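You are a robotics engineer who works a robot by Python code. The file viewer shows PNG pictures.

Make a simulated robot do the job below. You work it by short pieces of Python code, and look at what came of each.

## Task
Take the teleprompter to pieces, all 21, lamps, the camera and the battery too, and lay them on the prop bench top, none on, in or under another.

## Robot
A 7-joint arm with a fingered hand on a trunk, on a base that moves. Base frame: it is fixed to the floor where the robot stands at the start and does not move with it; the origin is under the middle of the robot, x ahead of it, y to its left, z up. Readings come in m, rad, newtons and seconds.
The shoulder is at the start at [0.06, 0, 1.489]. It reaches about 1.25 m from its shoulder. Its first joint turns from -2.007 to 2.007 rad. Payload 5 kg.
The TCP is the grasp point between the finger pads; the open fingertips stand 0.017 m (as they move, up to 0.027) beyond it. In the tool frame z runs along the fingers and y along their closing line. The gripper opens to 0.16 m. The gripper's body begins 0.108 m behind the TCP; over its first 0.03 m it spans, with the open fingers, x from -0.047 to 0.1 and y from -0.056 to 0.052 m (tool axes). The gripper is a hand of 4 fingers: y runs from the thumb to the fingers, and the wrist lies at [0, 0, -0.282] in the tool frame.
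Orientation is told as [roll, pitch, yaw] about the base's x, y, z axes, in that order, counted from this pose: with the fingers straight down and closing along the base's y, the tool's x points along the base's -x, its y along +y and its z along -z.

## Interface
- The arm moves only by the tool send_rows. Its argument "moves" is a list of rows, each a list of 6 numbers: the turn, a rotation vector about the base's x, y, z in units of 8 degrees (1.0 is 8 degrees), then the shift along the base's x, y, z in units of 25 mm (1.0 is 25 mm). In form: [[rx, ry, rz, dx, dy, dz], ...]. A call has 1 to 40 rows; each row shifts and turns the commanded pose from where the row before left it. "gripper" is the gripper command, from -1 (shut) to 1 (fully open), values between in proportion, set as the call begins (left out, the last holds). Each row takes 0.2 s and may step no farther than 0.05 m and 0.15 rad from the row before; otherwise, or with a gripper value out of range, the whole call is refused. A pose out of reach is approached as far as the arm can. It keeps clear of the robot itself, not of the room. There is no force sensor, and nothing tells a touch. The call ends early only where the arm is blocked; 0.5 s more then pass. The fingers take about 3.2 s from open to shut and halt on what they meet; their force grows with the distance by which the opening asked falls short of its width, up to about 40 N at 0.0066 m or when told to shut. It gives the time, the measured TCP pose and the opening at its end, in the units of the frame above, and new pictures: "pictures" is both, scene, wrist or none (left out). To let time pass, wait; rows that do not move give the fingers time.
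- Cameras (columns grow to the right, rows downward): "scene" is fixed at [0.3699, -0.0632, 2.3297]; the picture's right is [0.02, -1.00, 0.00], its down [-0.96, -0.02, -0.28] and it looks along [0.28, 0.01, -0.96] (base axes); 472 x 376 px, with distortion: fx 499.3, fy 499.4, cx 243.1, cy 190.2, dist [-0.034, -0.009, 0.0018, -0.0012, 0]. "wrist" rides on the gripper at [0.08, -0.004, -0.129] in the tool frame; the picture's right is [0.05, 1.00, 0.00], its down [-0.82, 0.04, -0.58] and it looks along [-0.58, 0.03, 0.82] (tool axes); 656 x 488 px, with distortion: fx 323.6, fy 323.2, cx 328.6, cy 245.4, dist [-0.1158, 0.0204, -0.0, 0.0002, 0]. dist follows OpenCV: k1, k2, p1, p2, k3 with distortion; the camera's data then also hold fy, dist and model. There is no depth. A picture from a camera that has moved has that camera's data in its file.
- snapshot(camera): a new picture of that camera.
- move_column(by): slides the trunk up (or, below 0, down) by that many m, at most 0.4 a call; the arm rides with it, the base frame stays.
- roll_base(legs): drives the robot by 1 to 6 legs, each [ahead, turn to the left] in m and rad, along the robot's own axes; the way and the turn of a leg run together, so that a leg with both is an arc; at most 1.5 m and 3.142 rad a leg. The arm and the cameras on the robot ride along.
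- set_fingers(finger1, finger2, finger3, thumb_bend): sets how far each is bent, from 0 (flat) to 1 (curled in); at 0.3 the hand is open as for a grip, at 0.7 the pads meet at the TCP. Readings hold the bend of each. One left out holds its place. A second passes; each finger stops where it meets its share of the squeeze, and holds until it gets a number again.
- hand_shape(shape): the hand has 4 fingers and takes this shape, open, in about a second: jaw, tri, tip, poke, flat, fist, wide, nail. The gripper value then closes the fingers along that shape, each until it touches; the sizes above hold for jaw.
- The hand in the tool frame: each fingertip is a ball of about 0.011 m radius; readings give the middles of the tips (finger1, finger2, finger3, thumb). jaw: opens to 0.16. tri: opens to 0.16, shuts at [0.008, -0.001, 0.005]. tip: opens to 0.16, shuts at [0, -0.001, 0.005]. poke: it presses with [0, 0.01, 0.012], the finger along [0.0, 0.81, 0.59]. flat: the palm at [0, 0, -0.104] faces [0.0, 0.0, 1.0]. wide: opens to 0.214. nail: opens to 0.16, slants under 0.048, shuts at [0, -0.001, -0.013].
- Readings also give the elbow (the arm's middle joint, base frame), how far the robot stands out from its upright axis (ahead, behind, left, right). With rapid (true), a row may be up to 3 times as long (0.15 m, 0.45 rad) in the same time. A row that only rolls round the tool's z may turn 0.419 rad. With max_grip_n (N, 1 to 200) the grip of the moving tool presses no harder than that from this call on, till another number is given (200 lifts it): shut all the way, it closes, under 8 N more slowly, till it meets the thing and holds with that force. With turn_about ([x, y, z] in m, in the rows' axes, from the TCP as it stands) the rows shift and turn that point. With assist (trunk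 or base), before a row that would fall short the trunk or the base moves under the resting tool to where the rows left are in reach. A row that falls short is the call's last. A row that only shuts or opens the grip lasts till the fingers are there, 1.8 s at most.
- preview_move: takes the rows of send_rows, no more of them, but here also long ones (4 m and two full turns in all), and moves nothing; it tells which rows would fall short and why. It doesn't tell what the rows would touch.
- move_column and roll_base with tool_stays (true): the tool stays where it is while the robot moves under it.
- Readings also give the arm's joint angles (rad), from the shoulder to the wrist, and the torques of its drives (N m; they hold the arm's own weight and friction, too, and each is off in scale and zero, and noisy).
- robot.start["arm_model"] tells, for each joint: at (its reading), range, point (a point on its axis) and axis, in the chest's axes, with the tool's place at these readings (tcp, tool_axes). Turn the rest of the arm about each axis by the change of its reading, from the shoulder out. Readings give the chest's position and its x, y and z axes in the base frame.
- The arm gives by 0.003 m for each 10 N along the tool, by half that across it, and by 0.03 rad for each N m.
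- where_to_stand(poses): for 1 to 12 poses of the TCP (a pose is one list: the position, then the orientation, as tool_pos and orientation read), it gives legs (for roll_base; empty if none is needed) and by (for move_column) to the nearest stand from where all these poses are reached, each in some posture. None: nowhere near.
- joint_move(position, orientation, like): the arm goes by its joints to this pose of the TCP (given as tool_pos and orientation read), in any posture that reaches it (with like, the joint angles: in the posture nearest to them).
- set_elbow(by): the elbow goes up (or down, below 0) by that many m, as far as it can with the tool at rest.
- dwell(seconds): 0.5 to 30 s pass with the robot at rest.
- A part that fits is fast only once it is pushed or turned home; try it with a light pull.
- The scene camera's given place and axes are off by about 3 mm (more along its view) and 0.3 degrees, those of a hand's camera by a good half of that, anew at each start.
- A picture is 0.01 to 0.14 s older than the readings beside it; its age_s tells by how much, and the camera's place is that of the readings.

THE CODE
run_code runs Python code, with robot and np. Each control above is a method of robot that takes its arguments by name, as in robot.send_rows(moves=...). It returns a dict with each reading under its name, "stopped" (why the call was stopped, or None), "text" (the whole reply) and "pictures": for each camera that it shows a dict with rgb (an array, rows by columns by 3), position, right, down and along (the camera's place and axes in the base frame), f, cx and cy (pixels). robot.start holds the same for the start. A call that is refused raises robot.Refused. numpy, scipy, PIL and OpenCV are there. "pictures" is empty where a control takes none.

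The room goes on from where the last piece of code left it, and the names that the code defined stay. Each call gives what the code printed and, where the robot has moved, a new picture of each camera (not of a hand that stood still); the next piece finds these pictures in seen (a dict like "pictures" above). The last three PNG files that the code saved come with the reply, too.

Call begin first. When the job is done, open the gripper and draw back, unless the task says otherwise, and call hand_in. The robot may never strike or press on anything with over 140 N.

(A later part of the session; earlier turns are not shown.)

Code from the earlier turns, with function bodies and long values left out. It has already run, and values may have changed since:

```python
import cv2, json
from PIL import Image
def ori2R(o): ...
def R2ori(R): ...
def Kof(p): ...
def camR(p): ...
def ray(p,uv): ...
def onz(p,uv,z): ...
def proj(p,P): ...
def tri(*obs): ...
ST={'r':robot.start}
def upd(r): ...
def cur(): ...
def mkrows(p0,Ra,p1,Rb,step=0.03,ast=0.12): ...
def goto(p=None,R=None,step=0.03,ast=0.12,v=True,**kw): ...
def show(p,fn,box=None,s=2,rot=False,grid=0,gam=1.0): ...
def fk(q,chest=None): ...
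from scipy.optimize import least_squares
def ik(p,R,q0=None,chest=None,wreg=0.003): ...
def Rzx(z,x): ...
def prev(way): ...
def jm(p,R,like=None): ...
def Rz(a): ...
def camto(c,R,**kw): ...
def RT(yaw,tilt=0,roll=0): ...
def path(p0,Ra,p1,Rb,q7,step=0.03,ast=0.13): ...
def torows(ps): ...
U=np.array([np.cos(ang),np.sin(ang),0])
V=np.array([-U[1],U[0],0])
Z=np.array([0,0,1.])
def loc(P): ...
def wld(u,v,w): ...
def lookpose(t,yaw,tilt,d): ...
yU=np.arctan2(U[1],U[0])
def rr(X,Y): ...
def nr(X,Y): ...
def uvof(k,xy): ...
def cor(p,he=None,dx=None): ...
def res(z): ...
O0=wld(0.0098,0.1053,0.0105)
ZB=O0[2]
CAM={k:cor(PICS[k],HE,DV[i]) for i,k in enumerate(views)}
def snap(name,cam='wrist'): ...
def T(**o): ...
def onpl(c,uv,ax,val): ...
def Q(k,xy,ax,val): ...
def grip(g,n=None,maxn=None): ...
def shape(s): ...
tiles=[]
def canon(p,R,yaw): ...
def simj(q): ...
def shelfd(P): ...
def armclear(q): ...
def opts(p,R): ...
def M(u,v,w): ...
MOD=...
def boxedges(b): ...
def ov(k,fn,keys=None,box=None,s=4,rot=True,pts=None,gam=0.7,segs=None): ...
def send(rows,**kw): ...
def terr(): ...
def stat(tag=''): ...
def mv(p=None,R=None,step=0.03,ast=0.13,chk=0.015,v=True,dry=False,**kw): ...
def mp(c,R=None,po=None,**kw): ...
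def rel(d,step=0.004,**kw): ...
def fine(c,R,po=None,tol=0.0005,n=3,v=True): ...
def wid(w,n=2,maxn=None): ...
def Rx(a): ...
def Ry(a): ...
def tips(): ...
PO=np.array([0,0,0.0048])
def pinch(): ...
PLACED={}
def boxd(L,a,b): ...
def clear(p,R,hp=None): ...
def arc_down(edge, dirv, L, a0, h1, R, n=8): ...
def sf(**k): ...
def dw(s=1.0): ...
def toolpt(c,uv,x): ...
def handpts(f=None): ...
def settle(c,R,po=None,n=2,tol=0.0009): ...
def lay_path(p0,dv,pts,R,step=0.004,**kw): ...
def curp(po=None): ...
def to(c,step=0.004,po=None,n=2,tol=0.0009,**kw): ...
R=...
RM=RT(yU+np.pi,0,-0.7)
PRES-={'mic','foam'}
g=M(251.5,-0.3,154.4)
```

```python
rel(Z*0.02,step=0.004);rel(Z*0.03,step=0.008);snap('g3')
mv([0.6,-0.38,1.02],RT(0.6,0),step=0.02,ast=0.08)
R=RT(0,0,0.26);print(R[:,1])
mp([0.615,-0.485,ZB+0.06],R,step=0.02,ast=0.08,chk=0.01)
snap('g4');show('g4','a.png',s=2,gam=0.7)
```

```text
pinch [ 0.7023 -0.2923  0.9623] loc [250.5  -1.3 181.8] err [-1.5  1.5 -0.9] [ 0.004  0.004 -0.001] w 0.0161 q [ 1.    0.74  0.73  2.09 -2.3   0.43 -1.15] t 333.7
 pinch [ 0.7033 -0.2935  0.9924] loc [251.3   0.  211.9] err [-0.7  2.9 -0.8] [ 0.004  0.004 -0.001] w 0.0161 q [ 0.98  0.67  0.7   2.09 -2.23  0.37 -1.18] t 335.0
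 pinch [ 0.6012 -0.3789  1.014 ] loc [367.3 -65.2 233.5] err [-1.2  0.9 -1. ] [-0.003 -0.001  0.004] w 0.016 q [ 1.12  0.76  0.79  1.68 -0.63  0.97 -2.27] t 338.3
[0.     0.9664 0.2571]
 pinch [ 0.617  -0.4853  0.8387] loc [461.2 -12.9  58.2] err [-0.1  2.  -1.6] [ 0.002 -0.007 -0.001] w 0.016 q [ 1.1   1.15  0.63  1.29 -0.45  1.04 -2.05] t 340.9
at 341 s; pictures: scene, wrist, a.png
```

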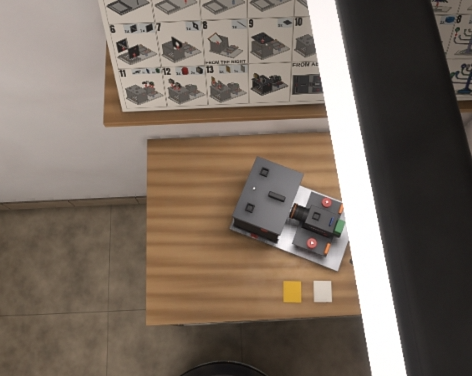

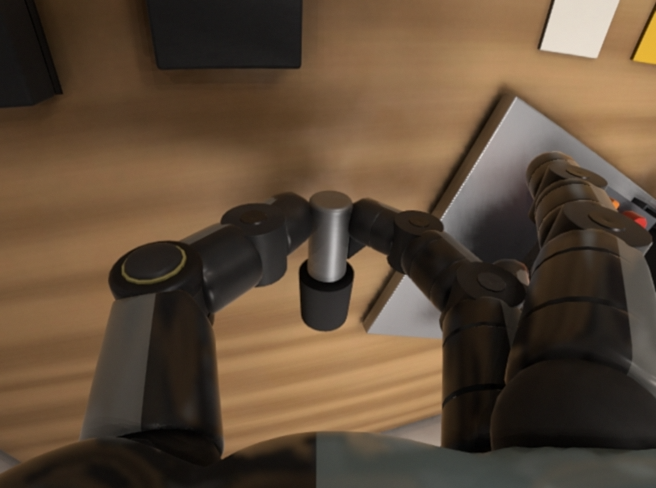

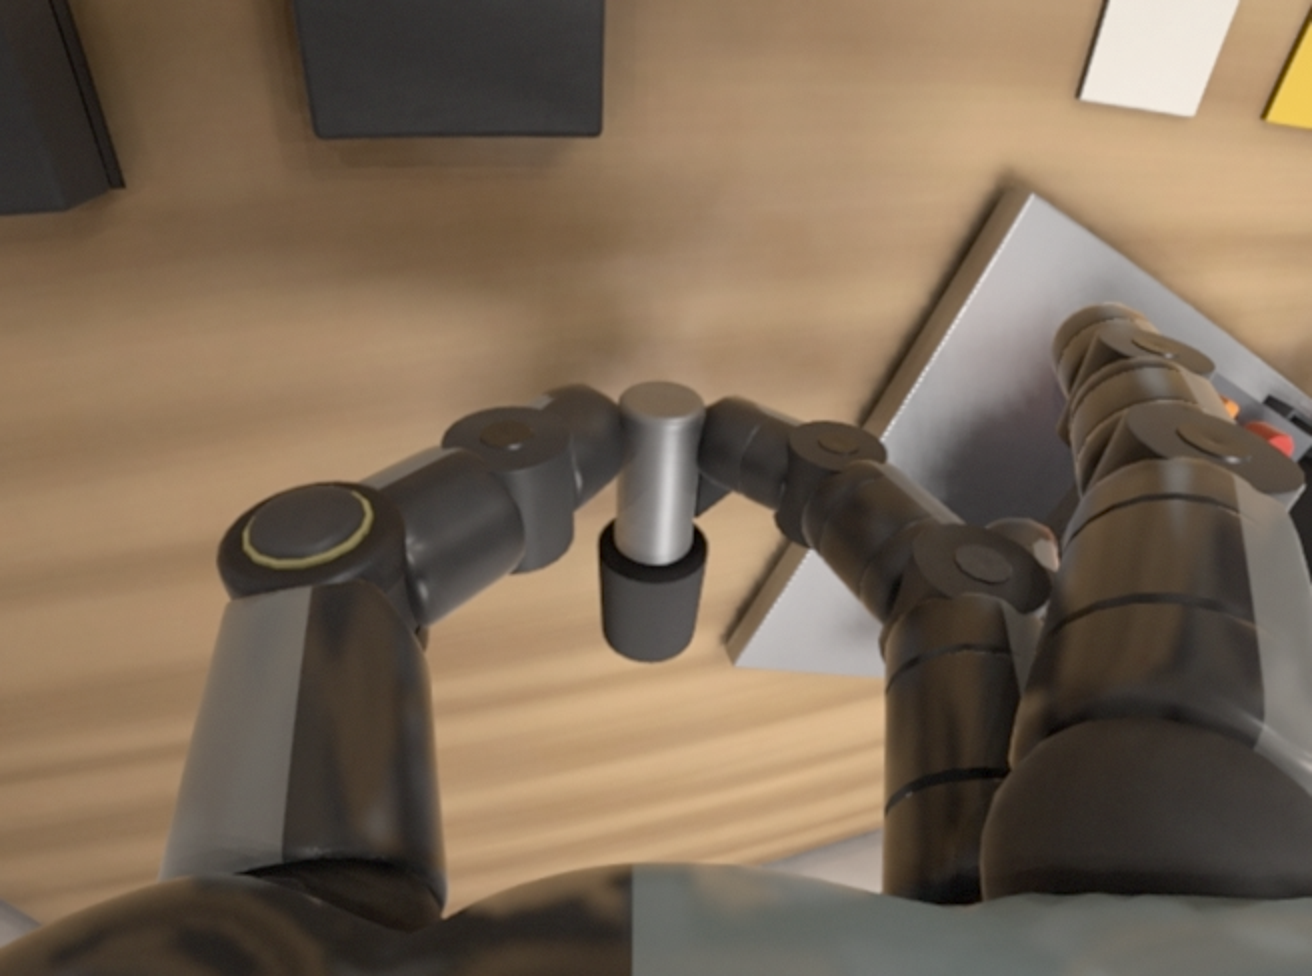

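```python
to([0.615,-0.485,ZB+0.0225],step=0.004,n=1);print(tips())
snap('g5');wid(0.036,5);snap('g6');rel(Z*0.07,step=0.008);dw(1);snap('g7')
Image.fromarray(np.hstack([CAM[k]['rgb'][130:350,230:430] for k in('g5','g6','g7')])).resize((1200,440)).save('a.png')
PLACED['mic']=(0.604,0.69,-0.51,-0.45,0.03)
```

```text
to pinch [ 0.6146 -0.4831  0.8032] loc [460.  -15.9  22.7] err [-2.   1.9 -2.1] [ 0.004 -0.007  0.001] w 0.0161 q [ 1.09  1.19  0.61  1.28 -0.46  1.   -2.05] t 343.5
[[382.8 -77.3  47.5]
 [444.4 -21.7  26.5]
 [360.  -21.2  49.5]
 [478.1  -9.1  18.2]]
 pinch [ 0.6149 -0.4838  0.8737] loc [460.5 -15.3  93.2] err [-1.3  1.8 -1.4] [-0.     0.     0.001] w 0.0366 q [ 1.11  1.11  0.66  1.3  -0.44  1.08 -2.04] t 347.8
at 349 s; pictures: scene, wrist, a.png
```

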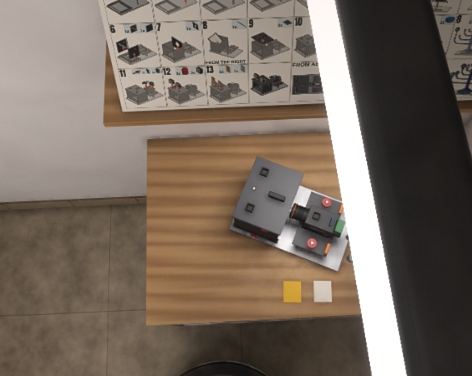

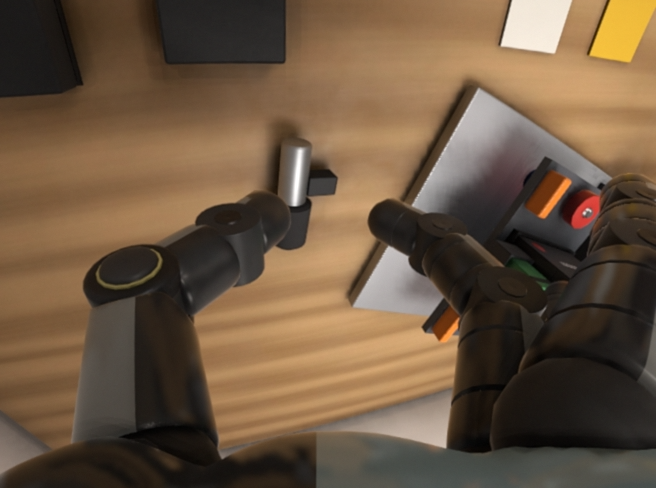

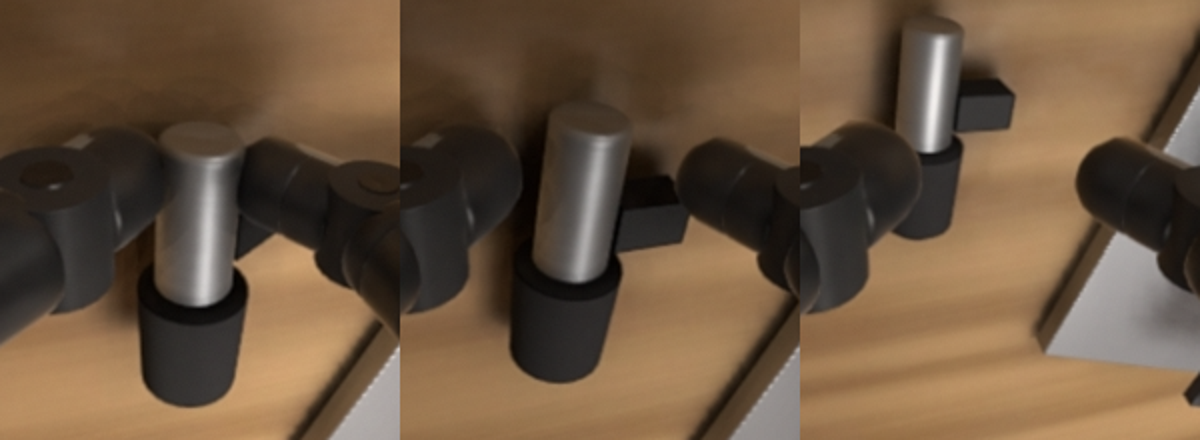

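```python
RC=RT(yU+np.pi,0.785)@Rx(-0.045)
mv([0.62,-0.42,1.0],RT(0.5,0.3))
mp(M(295,0,175),RC);print(ST['r']['elbow'])
PRES.discard('card')
wid(0.04,2)
to(M(277.6,-0.5,155),step=0.008,n=1)
snap('g1');ov('g1','a.png',['card','cam'],box=(200,60,460,300),s=4,pts=[M(*t) for t in tips()[[1,3]]])
```

```text
pinch [ 0.6217 -0.4187  0.9941] loc [397.2 -32.  213.6] err [-0.4  0.2 -1.6] [ 0.002 -0.003 -0.004] w 0.0366 q [ 1.3   0.86  0.88  1.69 -0.52  0.75 -2.37] t 350.3
 pinch [ 0.6888 -0.336   0.9537] loc [296.2   1.6 173.2] err [ 1.3  1.8 -2.2] [ 0.     0.    -0.004] w 0.0366 q [ 1.33  1.49  1.38  1.33 -0.65  1.26 -3.02] t 352.2
[0.1753, -0.4753, 1.2248]
to pinch [ 0.6928 -0.3161  0.9356] loc [276.1  -1.8 155.1] err [-1.6  1.8 -2.1] [ 0.004 -0.003 -0.005] w 0.0402 q [ 1.34  1.54  1.43  1.36 -0.72  1.25 -2.96] t 354.4
at 354 s; pictures: scene, wrist, a.png
```

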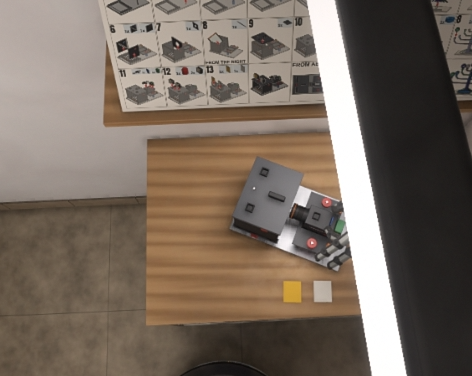

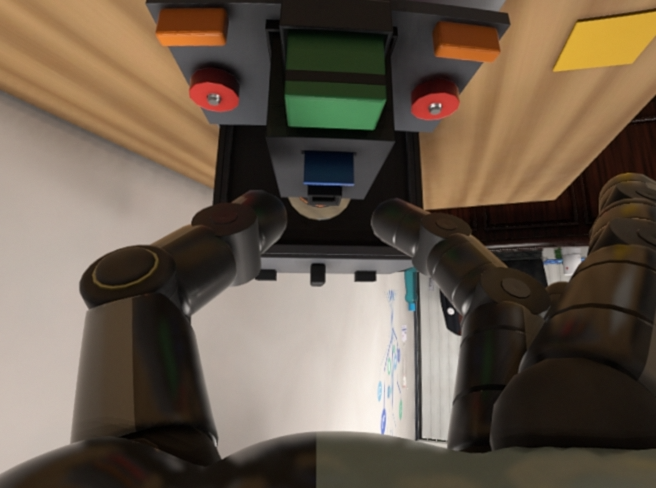

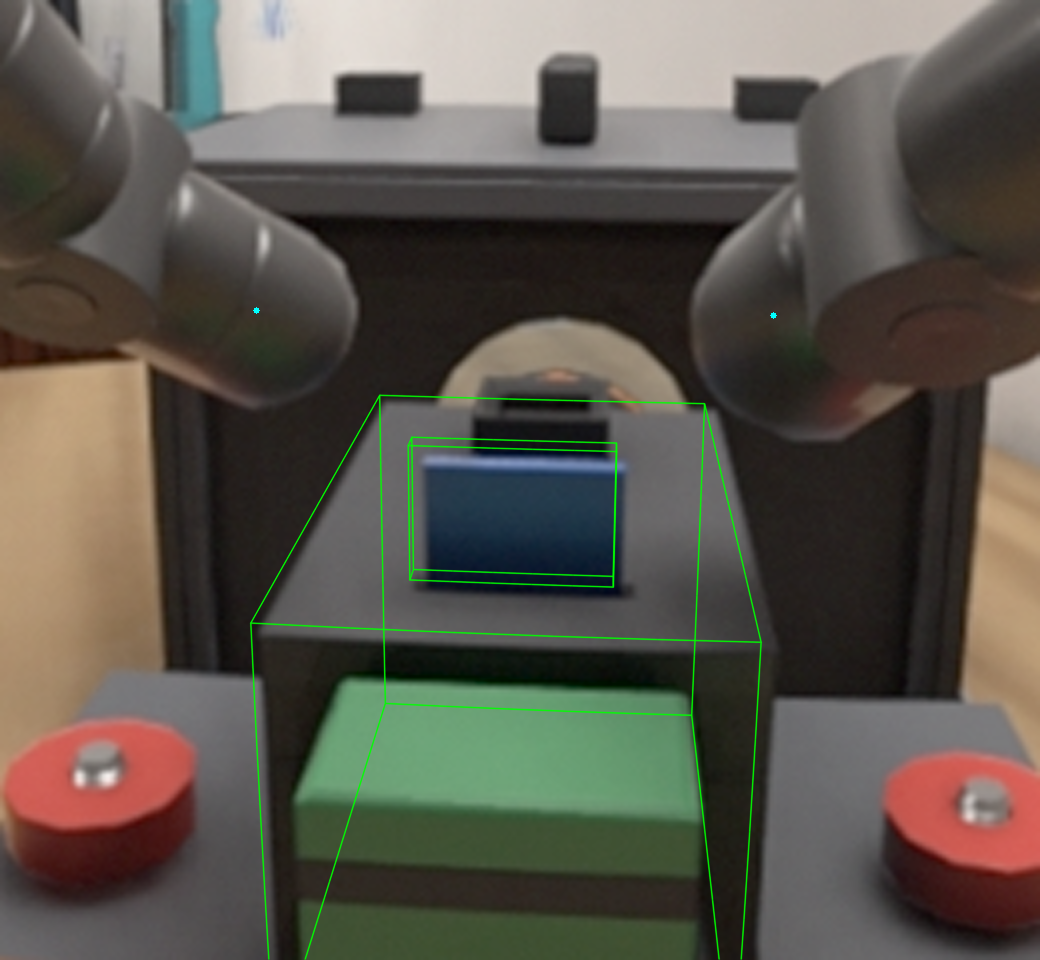

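```python
def zr(X,Y,box,s): return (box[2]-(X+.5)/s-.5,box[3]-(Y+.5)/s-.5)
def fitoff(k,pairs):
    f=lambda d:np.concatenate([proj(CAM[k],M(*(np.array(P)+d)))[0]-uv for P,uv in pairs])
    s=least_squares(f,np.zeros(3));print('offset',np.round(s.x,1),'res',np.round(s.fun,1));return s.x
bx=(200,60,460,300)
off=fitoff('g1',[((250.2,-68.4,75),zr(98,752,bx,4)),((250.4,68.6,75),zr(986,789,bx,4))])
off2=fitoff('g1',[((250.2,-68.4,75),zr(98,752,bx,4)),((250.4,68.6,75),zr(986,789,bx,4)),((317.5,-19.8,119.3),zr(294,800,bx,4)),((317.5,19.2,119.3),zr(700,817,bx,4)),((130,0,177),zr(568,64,bx,4))])
```

```text
offset [0.5 1.6 0.7] res [-0.  0.  0. -0.]
offset [ 1.3  1.7 -1. ] res [ 0.1 -3.1 -0.2 -3.3  0.9  2.5 -1.   2.   0.4 -1.3]
at 354 s; pictures: none, as the robot has not moved
```

```python
to(M(278.4,1.2,134.3),step=0.003,n=3,tol=0.0007);print(tips())
snap('g1');ov('g1','a.png',['card'],box=(240,130,420,260),s=6,pts=[M(*t) for t in tips()[[1,3]]])
```

```text
to pinch [ 0.6936 -0.3196  0.9153] loc [279.2   0.2 134.8] err [-1.1  2.1 -1.2] [-0.    -0.001 -0.004] w 0.0403 q [ 1.33  1.56  1.41  1.35 -0.73  1.24 -2.98] t 357.7
[[ 317.9 -122.4  131.5]
 [ 279.2  -29.2  134.4]
 [ 274.6 -121.3  172.3]
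 [ 279.1   32.5  135.1]]
at 358 s; pictures: scene, wrist, a.png
```

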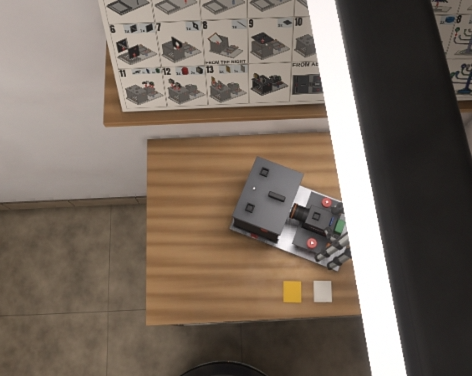

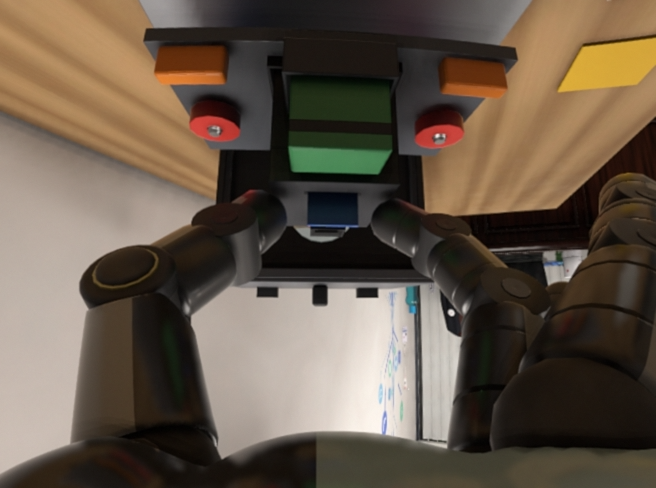

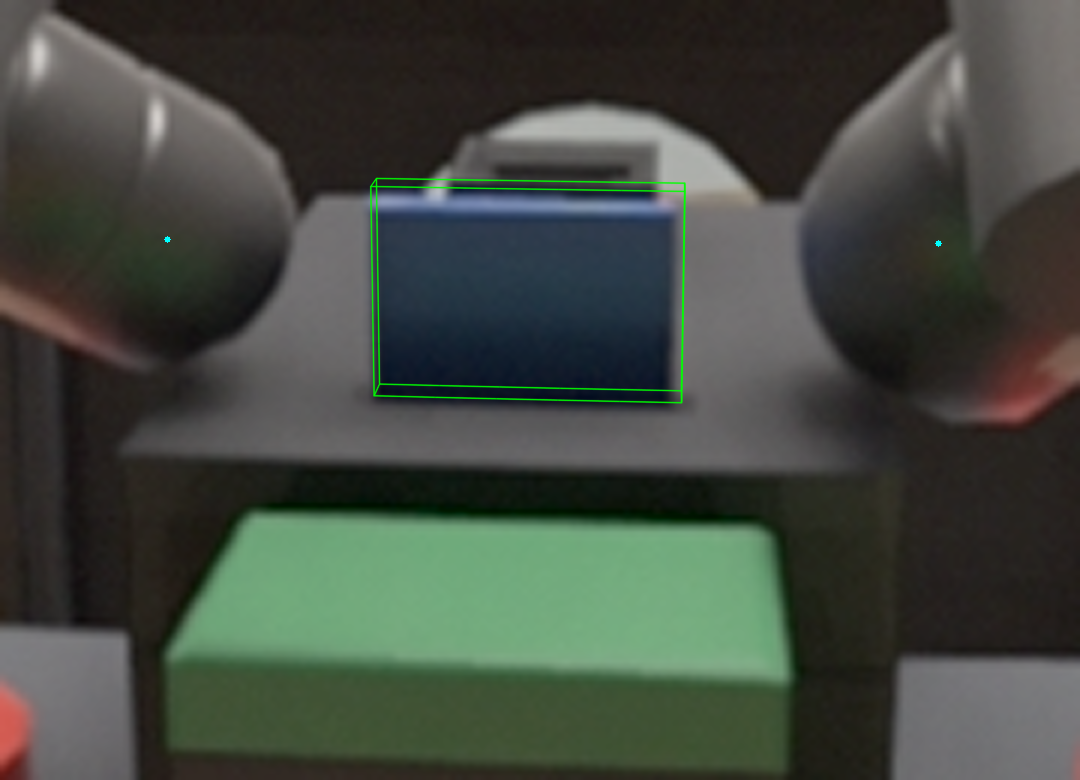

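```python
rel(-V*0.0009-U*0.0007)
r=grip(-1,9,8);stat('closed');print(tips())
snap('g2')
r=rel(Z*0.008,step=0.002);snap('g3')
r=rel(Z*0.02,step=0.003);snap('g4');print(ST['r']['fingertips'])
Image.fromarray(np.hstack([ov(k,None,['card'],box=(265,110,395,260),s=3) for k in('g2','g3','g4')])).save('a.png')
```

```text
pinch [ 0.6933 -0.3197  0.9155] loc [279.3  -0.  135. ] err [ 0.3  2.4 -0.9] [-0.    -0.001 -0.004] w 0.0392 q [ 1.33  1.56  1.41  1.35 -0.73  1.24 -2.98] t 358.3
closed pinch [ 0.696  -0.3188  0.9163] loc [277.5   2.2 135.8] err [-1.4  2.1  1.1] [ 0.001 -0.    -0.002] w 0.0208 q [ 1.33  1.56  1.41  1.35 -0.73  1.24 -2.98] t 361.2
[[ 313.3 -117.5  130.2]
 [ 276.9  -19.1  135.6]
 [ 270.6 -116.5  172.1]
 [ 278.    26.4  135.9]]
 pinch [ 0.6958 -0.3186  0.9212] loc [277.4   2.  140.7] err [-2.3  2.4 -3. ] [ 0.002  0.    -0.002] w 0.0192 q [ 1.33  1.55  1.41  1.35 -0.73  1.24 -2.98] t 362.7
 pinch [ 0.6945 -0.3181  0.9428] loc [277.4   0.5 162.3] err [-1.7  0.6 -1.2] [ 0.004 -0.001 -0.003] w 0.0 q [ 1.33  1.52  1.43  1.36 -0.71  1.25 -2.96] t 364.6
[[0.0296, 0.1238, -0.0136], [-0.0005, 0.0067, 0.006], [-0.0297, 0.1249, -0.0145], [0.0002, -0.0128, 0.0043]]
at 365 s; pictures: scene, wrist, a.png
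```

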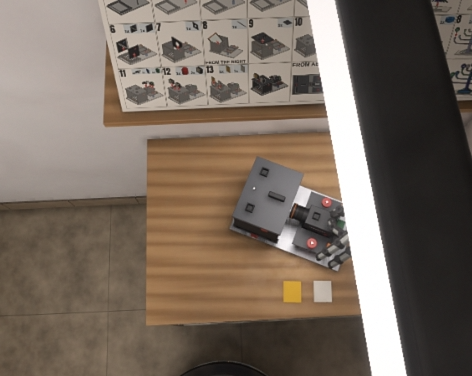

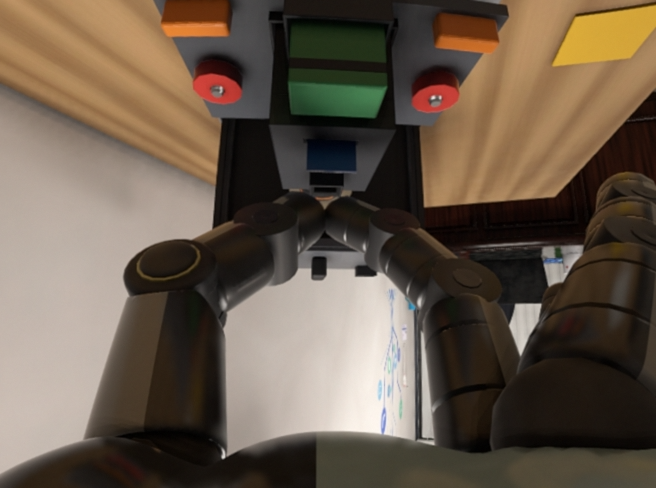

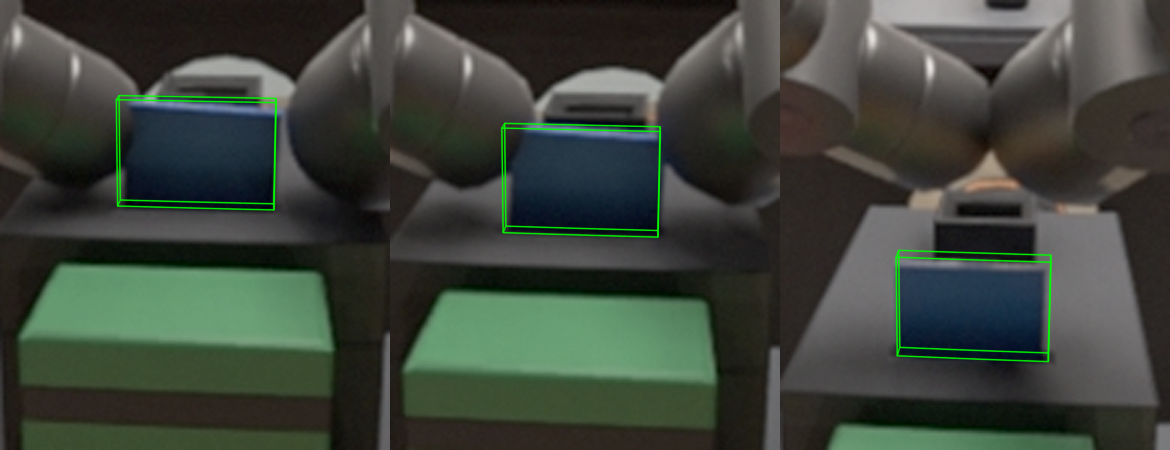

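```python
wid(0.035,4)
to(M(279,0,137),step=0.003,n=3,tol=0.0006);print(tips())
snap('g1');ov('g1','a.png',['card'],box=(240,130,420,260),s=6,pts=[M(*t) for t in tips()[[1,3]]],gam=0.5)
```

```text
to pinch [ 0.6928 -0.3206  0.9174] loc [280.4  -0.2 136.9] err [-0.8  3.  -1.1] [ 0.004 -0.001 -0.003] w 0.0335 q [ 1.33  1.54  1.41  1.36 -0.71  1.24 -2.98] t 370.3
[[ 319.  -124.2  134. ]
 [ 280.1  -27.9  136.9]
 [ 276.8 -124.3  175.8]
 [ 280.5   30.4  136.7]]
at 370 s; pictures: scene, wrist, a.png
```

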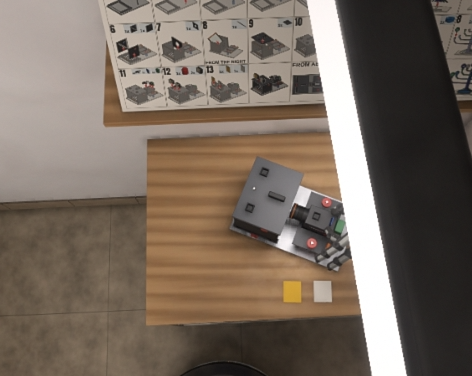

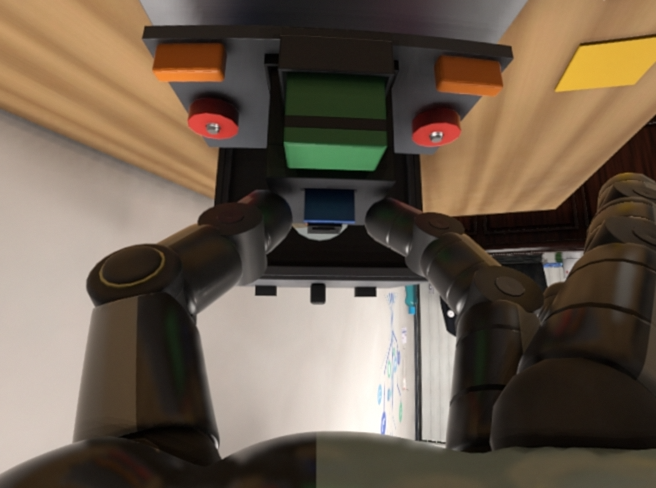

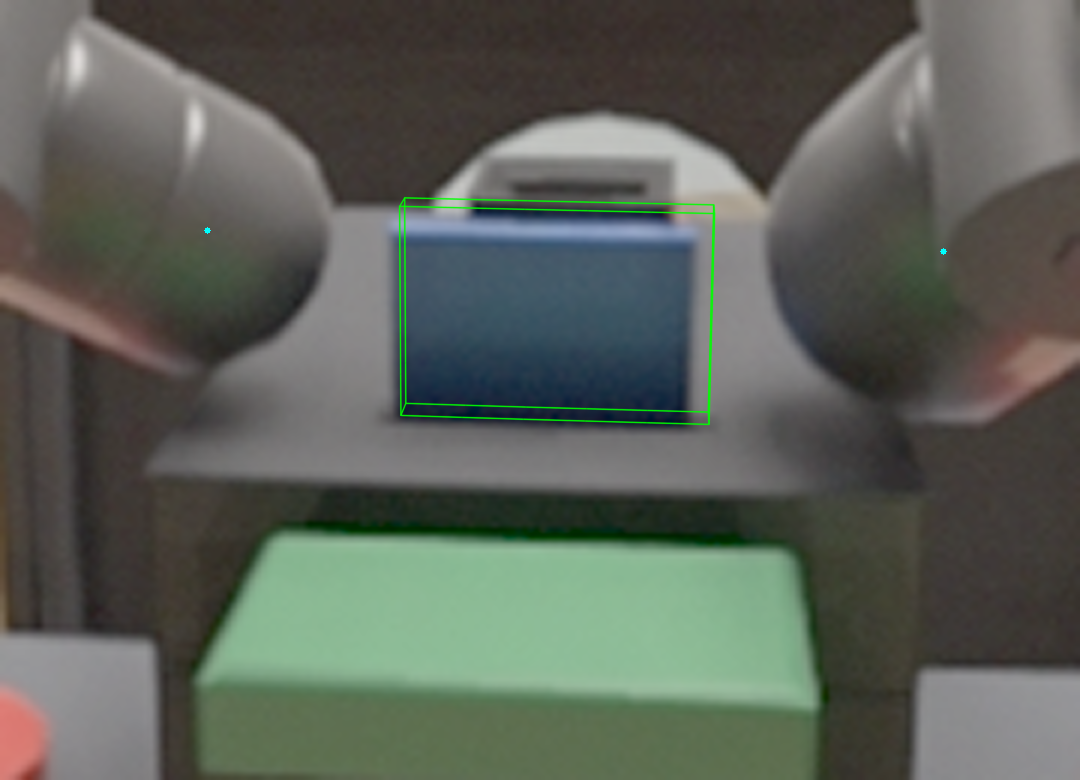

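```python
rel(Z*0.04,step=0.008)
t=[]
for k in('h_nail4','h_nail10','h_tip10'):
    im=(255*(CAM[k]['rgb']/255.)**0.6).astype(np.uint8);t.append(cv2.resize(im[190:290,230:430],None,fx=5,fy=5,interpolation=cv2.INTER_CUBIC))
Image.fromarray(np.vstack(t)).save('a.png')
Image.fromarray(np.hstack([cv2.resize((255*(tiles[i][80:260,40:300]/255.)**0.6).astype(np.uint8),None,fx=2,fy=2,interpolation=cv2.INTER_CUBIC) for i in(2,3,1)])).save('b.png')
```

```text
pinch [ 0.6933 -0.3222  0.9582] loc [281.7   0.9 177.7] err [ 0.6  4.  -0.3] [ 0.004 -0.001 -0.003] w 0.0335 q [ 1.34  1.49  1.43  1.36 -0.68  1.26 -2.96] t 371.9
at 372 s; pictures: scene, wrist, a.png, b.png
```

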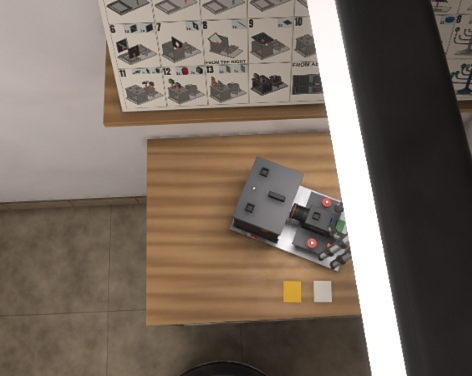

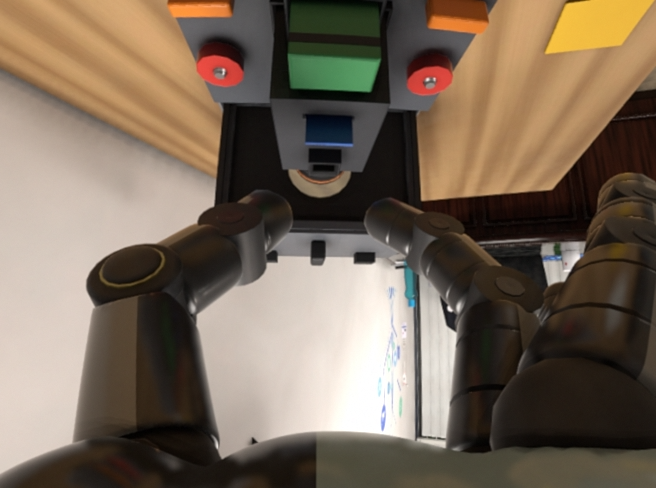

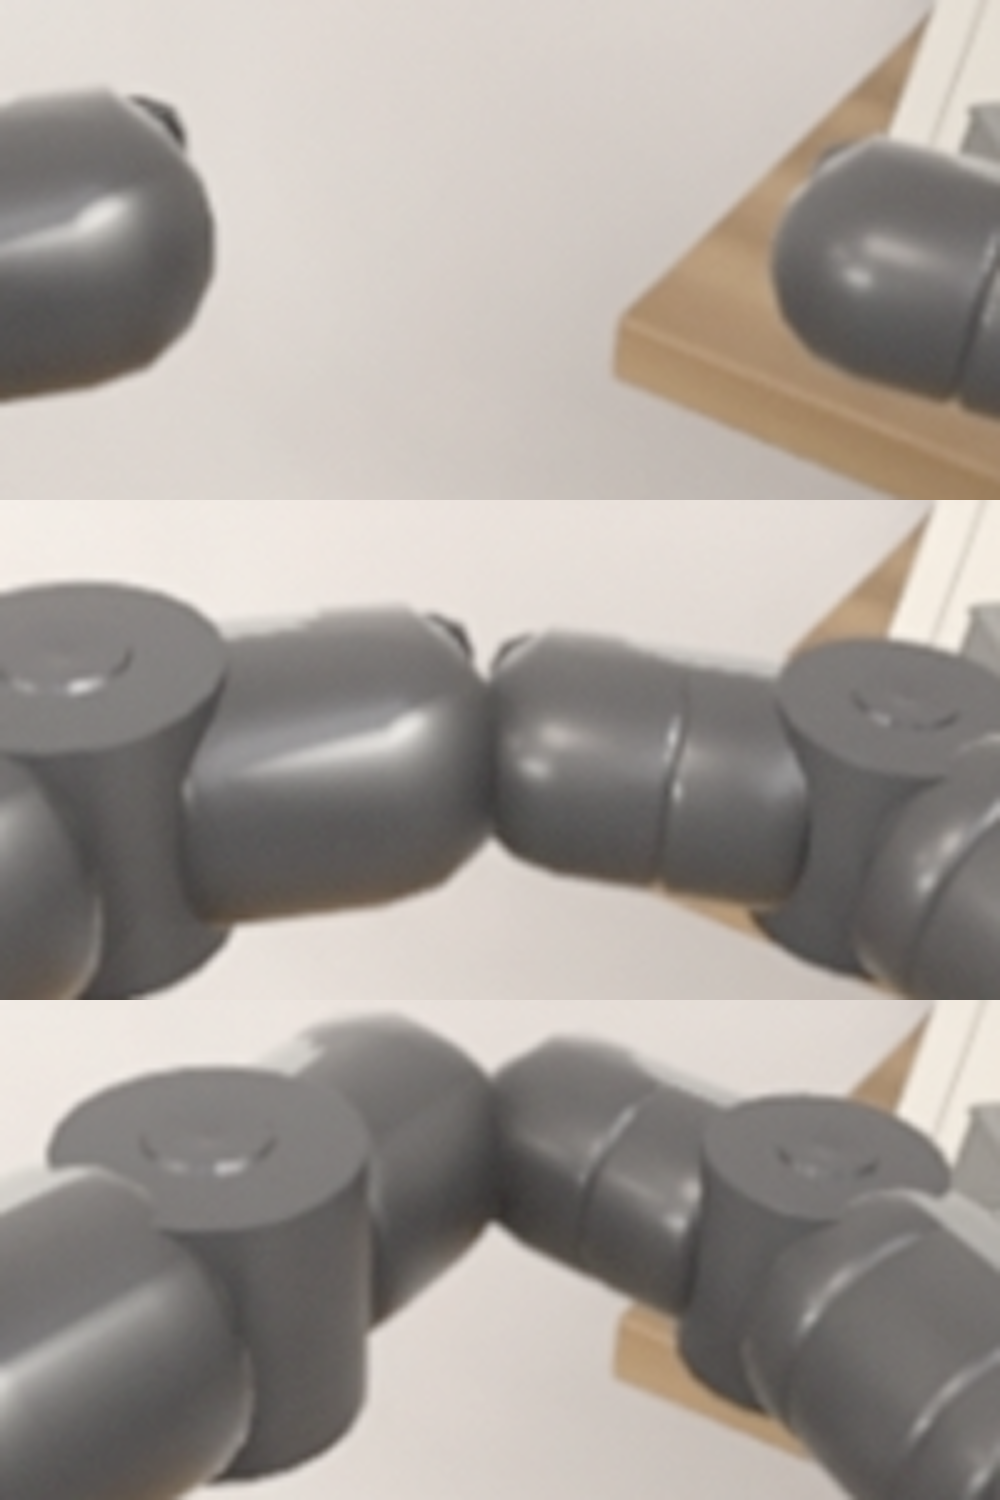

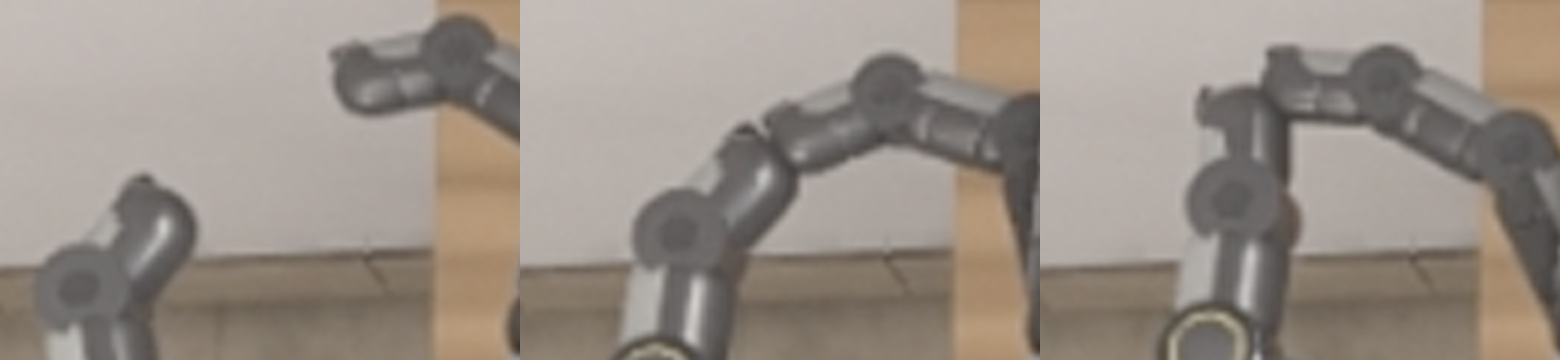

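```python
mv([0.64,-0.36,1.02],RT(0.6,0.2))
RV=RT(yU,0)
mv([0.67,-0.33,1.0],RV)
shape('nail');wid(0.034,4);print(ST['r']['fingertips'])
PN_=np.array([0,0,-0.013])
mp(M(278,0,165),RV,po=PN_,step=0.015)
to(M(278,-0.5,150),po=PN_,n=1)
snap('g1');ov('g1','a.png',['card','cam'],box=(200,100,460,300),s=4,pts=[M(*t) for t in tips()[[1,3]]])
```

```text
pinch [ 0.6419 -0.3587  1.0143] loc [334.  -34.3 233.8] err [-1.3  0.8 -0.2] [ 0.    -0.001  0.001] w 0.0335 q [ 1.33  0.98  1.18  1.68 -0.87  1.01 -2.11] t 374.3
 pinch [ 0.6724 -0.33    0.9928] loc [296.3 -15.9 212.3] err [-0.6  2.4 -1.7] [-0.004  0.005 -0.001] w 0.0335 q [ 0.82  0.76  0.53  1.57 -0.44  0.94  0.21] t 379.3
[[0.0296, 0.1249, -0.0147], [-0.0003, 0.0272, -0.0111], [-0.0295, 0.125, -0.0146], [-0.0005, -0.0296, -0.0125]]
 pinch [ 0.6975 -0.3179  0.9427] loc [276.2   3.3 162.2] err [-2.3  3.  -1.6] [-0.005  0.005 -0.001] w 0.0335 q [ 0.75  0.86  0.48  1.54 -0.47  0.87  0.25] t 385.8
to pinch [ 0.6926 -0.3188  0.9292] loc [278.8  -1.  148.7] err [-1.6  2.9 -2.2] [-0.004  0.005 -0.001] w 0.0335 q [ 0.75  0.87  0.48  1.55 -0.48  0.85  0.26] t 387.5
at 387 s; pictures: scene, wrist, a.png
```

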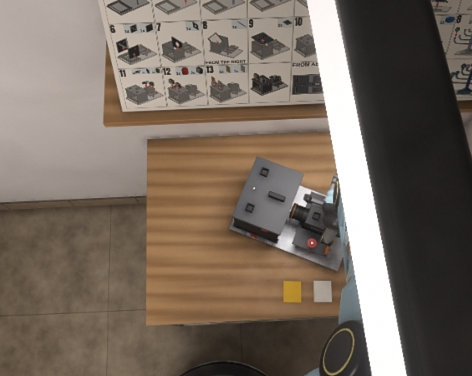

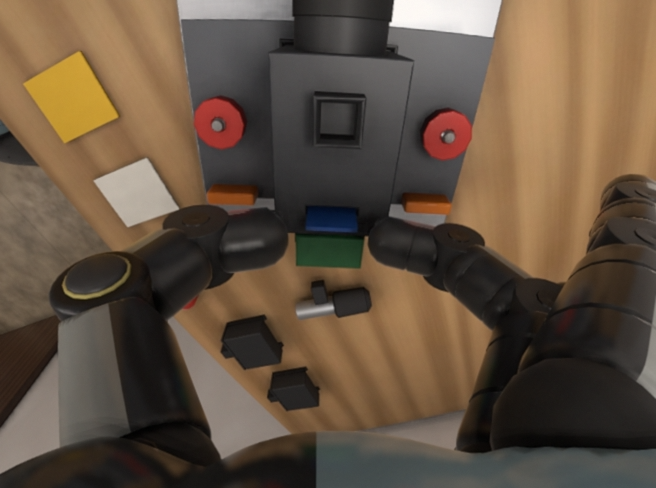

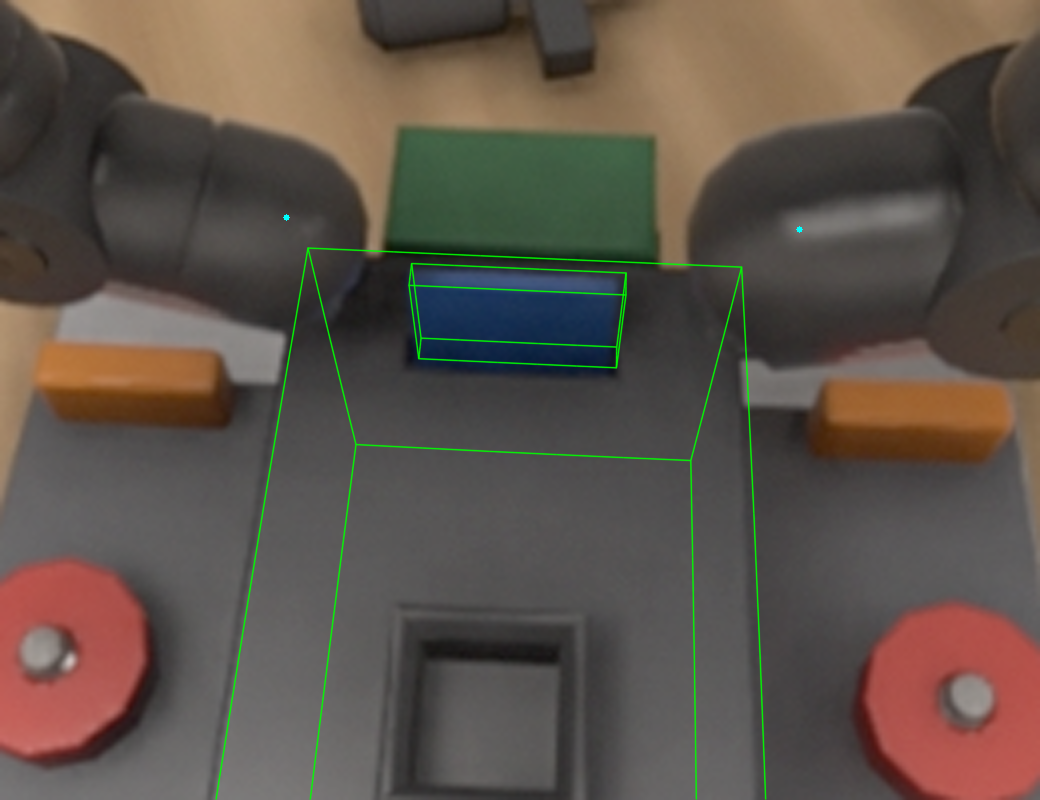

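```python
PN_=np.array([0,0,-0.0118])
to(M(277.6,-0.3,133.3),po=PN_,step=0.003,n=2,tol=0.0007);print(tips(),ST['r']['fingertips'])
snap('g1')
r=grip(-1,12,8);stat('closed');print(tips())
snap('g2')
r=rel(Z*0.008,step=0.002);snap('g3');print(ST['r']['fingertips'])
Image.fromarray(np.hstack([ov(k,None,[],box=(265,160,395,300),s=3,gam=0.55) for k in('g1','g2','g3')])).save('a.png')
```

```text
to pinch [ 0.6932 -0.3177  0.915 ] loc [277.5  -0.8 134.5] err [-2.9  4.2 -0.4] [-0.004  0.005 -0.001] w 0.034 q [ 0.75  0.89  0.47  1.55 -0.49  0.83  0.27] t 390.1
[[247.7 124.4 136.3]
 [277.5  26.6 133. ]
 [306.8 124.4 136. ]
 [277.6 -31.1 136. ]] [[0.0296, 0.1249, -0.0147], [-0.0003, 0.0272, -0.0111], [-0.0295, 0.125, -0.0146], [-0.0004, -0.0305, -0.0139]]
closed pinch [ 0.693  -0.3173  0.9158] loc [277.2  -1.1 135.3] err [-3.   4.7 -0.7] [-0.004  0.005 -0.001] w 0.0197 q [ 0.74  0.89  0.47  1.55 -0.49  0.83  0.27] t 393.5
[[246.7  94.9 117.1]
 [277.   19.3 133.7]
 [307.3  97.  116.9]
 [277.4 -24.4 136.8]]
 pinch [ 0.6927 -0.3166  0.9229] loc [276.7  -1.6 142.4] err [-3.   3.8 -1.4] [-0.005  0.005 -0.001] w 0.0184 q [ 0.75  0.88  0.47  1.55 -0.48  0.83  0.26] t 394.9
[[0.0304, 0.095, 0.0044], [0.0004, 0.0195, -0.0114], [-0.0296, 0.0939, 0.004], [0.0003, -0.0237, -0.0153]]
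at 395 s; pictures: scene, wrist, a.png
```

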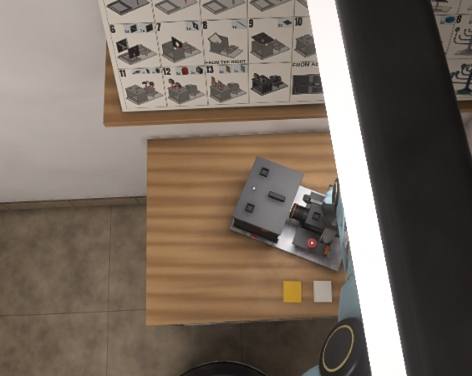

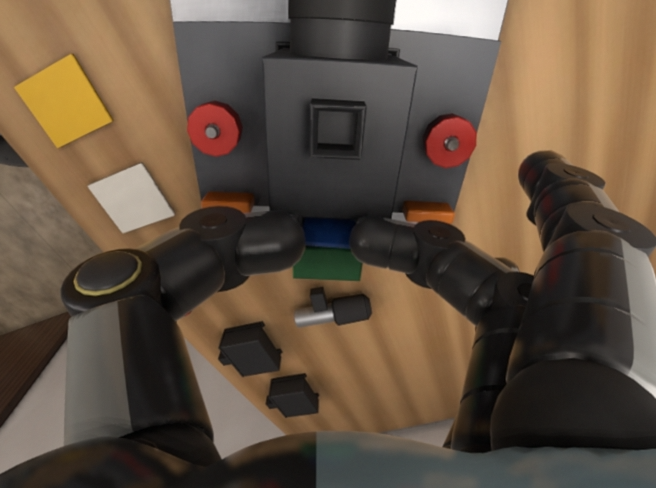

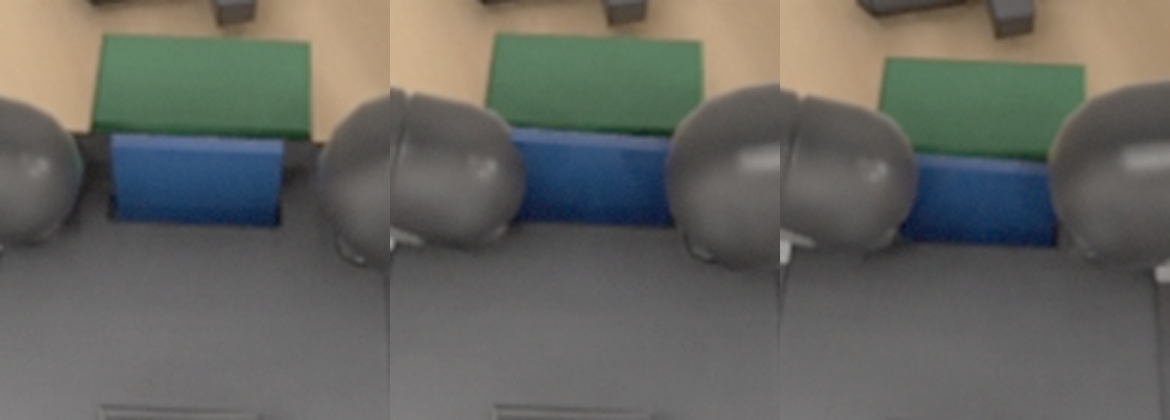

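```python
dw(2);stat();print(tips(),ST['r']['fingertips'])
snap('g4');ov('g4','a.png',['card'],box=(265,160,395,300),s=7,gam=0.5,pts=[M(*t) for t in tips()[[1,3]]])
```

```text
pinch [ 0.6931 -0.3169  0.9232] loc [276.8  -1.2 142.7] err [-3.3  3.8 -1.2] [-0.005  0.005 -0.001] w 0.0184 q [ 0.75  0.88  0.47  1.55 -0.48  0.84  0.26] t 396.9
[[246.4  94.  124.5]
 [277.   17.8 141.1]
 [306.4  92.9 124.6]
 [276.6 -22.9 144.2]] [[0.0304, 0.095, 0.0044], [-0.0002, 0.0187, -0.012], [-0.0296, 0.0939, 0.004], [0.0002, -0.022, -0.0149]]
at 397 s; pictures: scene, wrist, a.png
```

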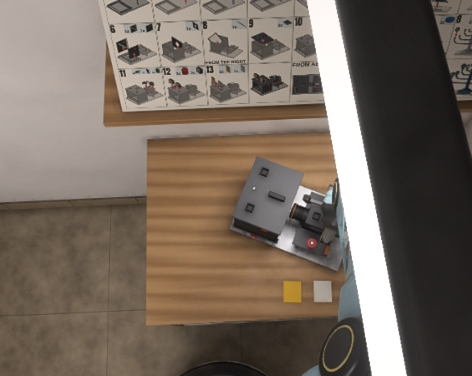

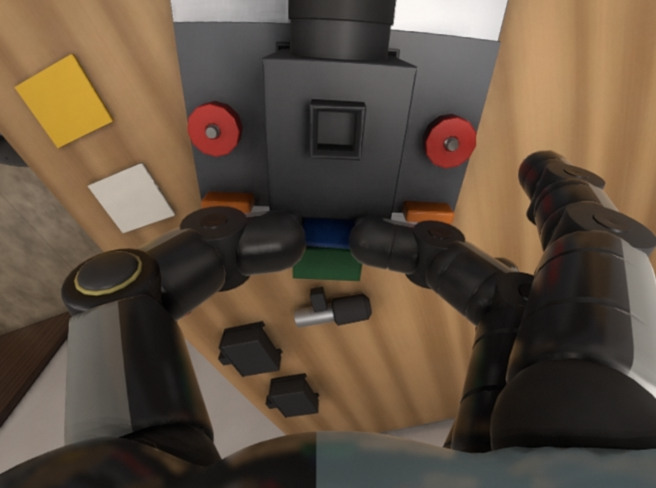

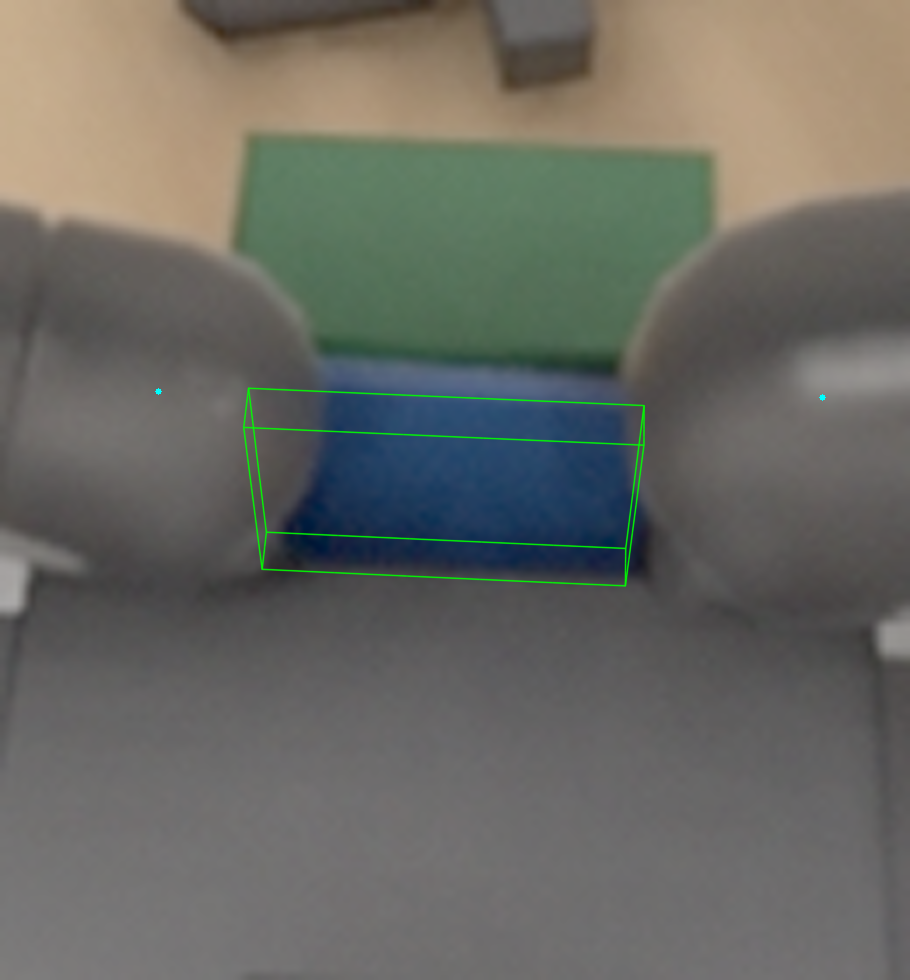

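```python
wid(0.034,6,20);snap('g1');rel(Z*0.05,step=0.008)
shape('tip');wid(0.054,4)
PRES.add('card')
mp(M(308,0,150),RV,step=0.01)
snap('g2');ov('g2','a.png',['batt','card'],box=(200,60,460,300),s=4,pts=[M(*t) for t in tips()[[1,3]]])
ov('g1','b.png',['card'],box=(265,160,395,300),s=4,gam=0.5)
```

```text
pinch [ 0.6932 -0.3175  0.9735] loc [277.4  -0.9 193. ] err [-2.5  3.5 -0.8] [-0.004  0.005 -0.001] w 0.035 q [ 0.77  0.82  0.5   1.55 -0.46  0.9   0.25] t 401.2
 pinch [ 0.6889 -0.3475  0.9307] loc [306.9   5.7 150.2] err [-1.5  5.3  0.4] [-0.004  0.005 -0.001] w 0.0553 q [ 0.79  0.86  0.48  1.52 -0.47  0.88  0.21] t 406.3
at 406 s; pictures: scene, wrist, a.png, b.png
```

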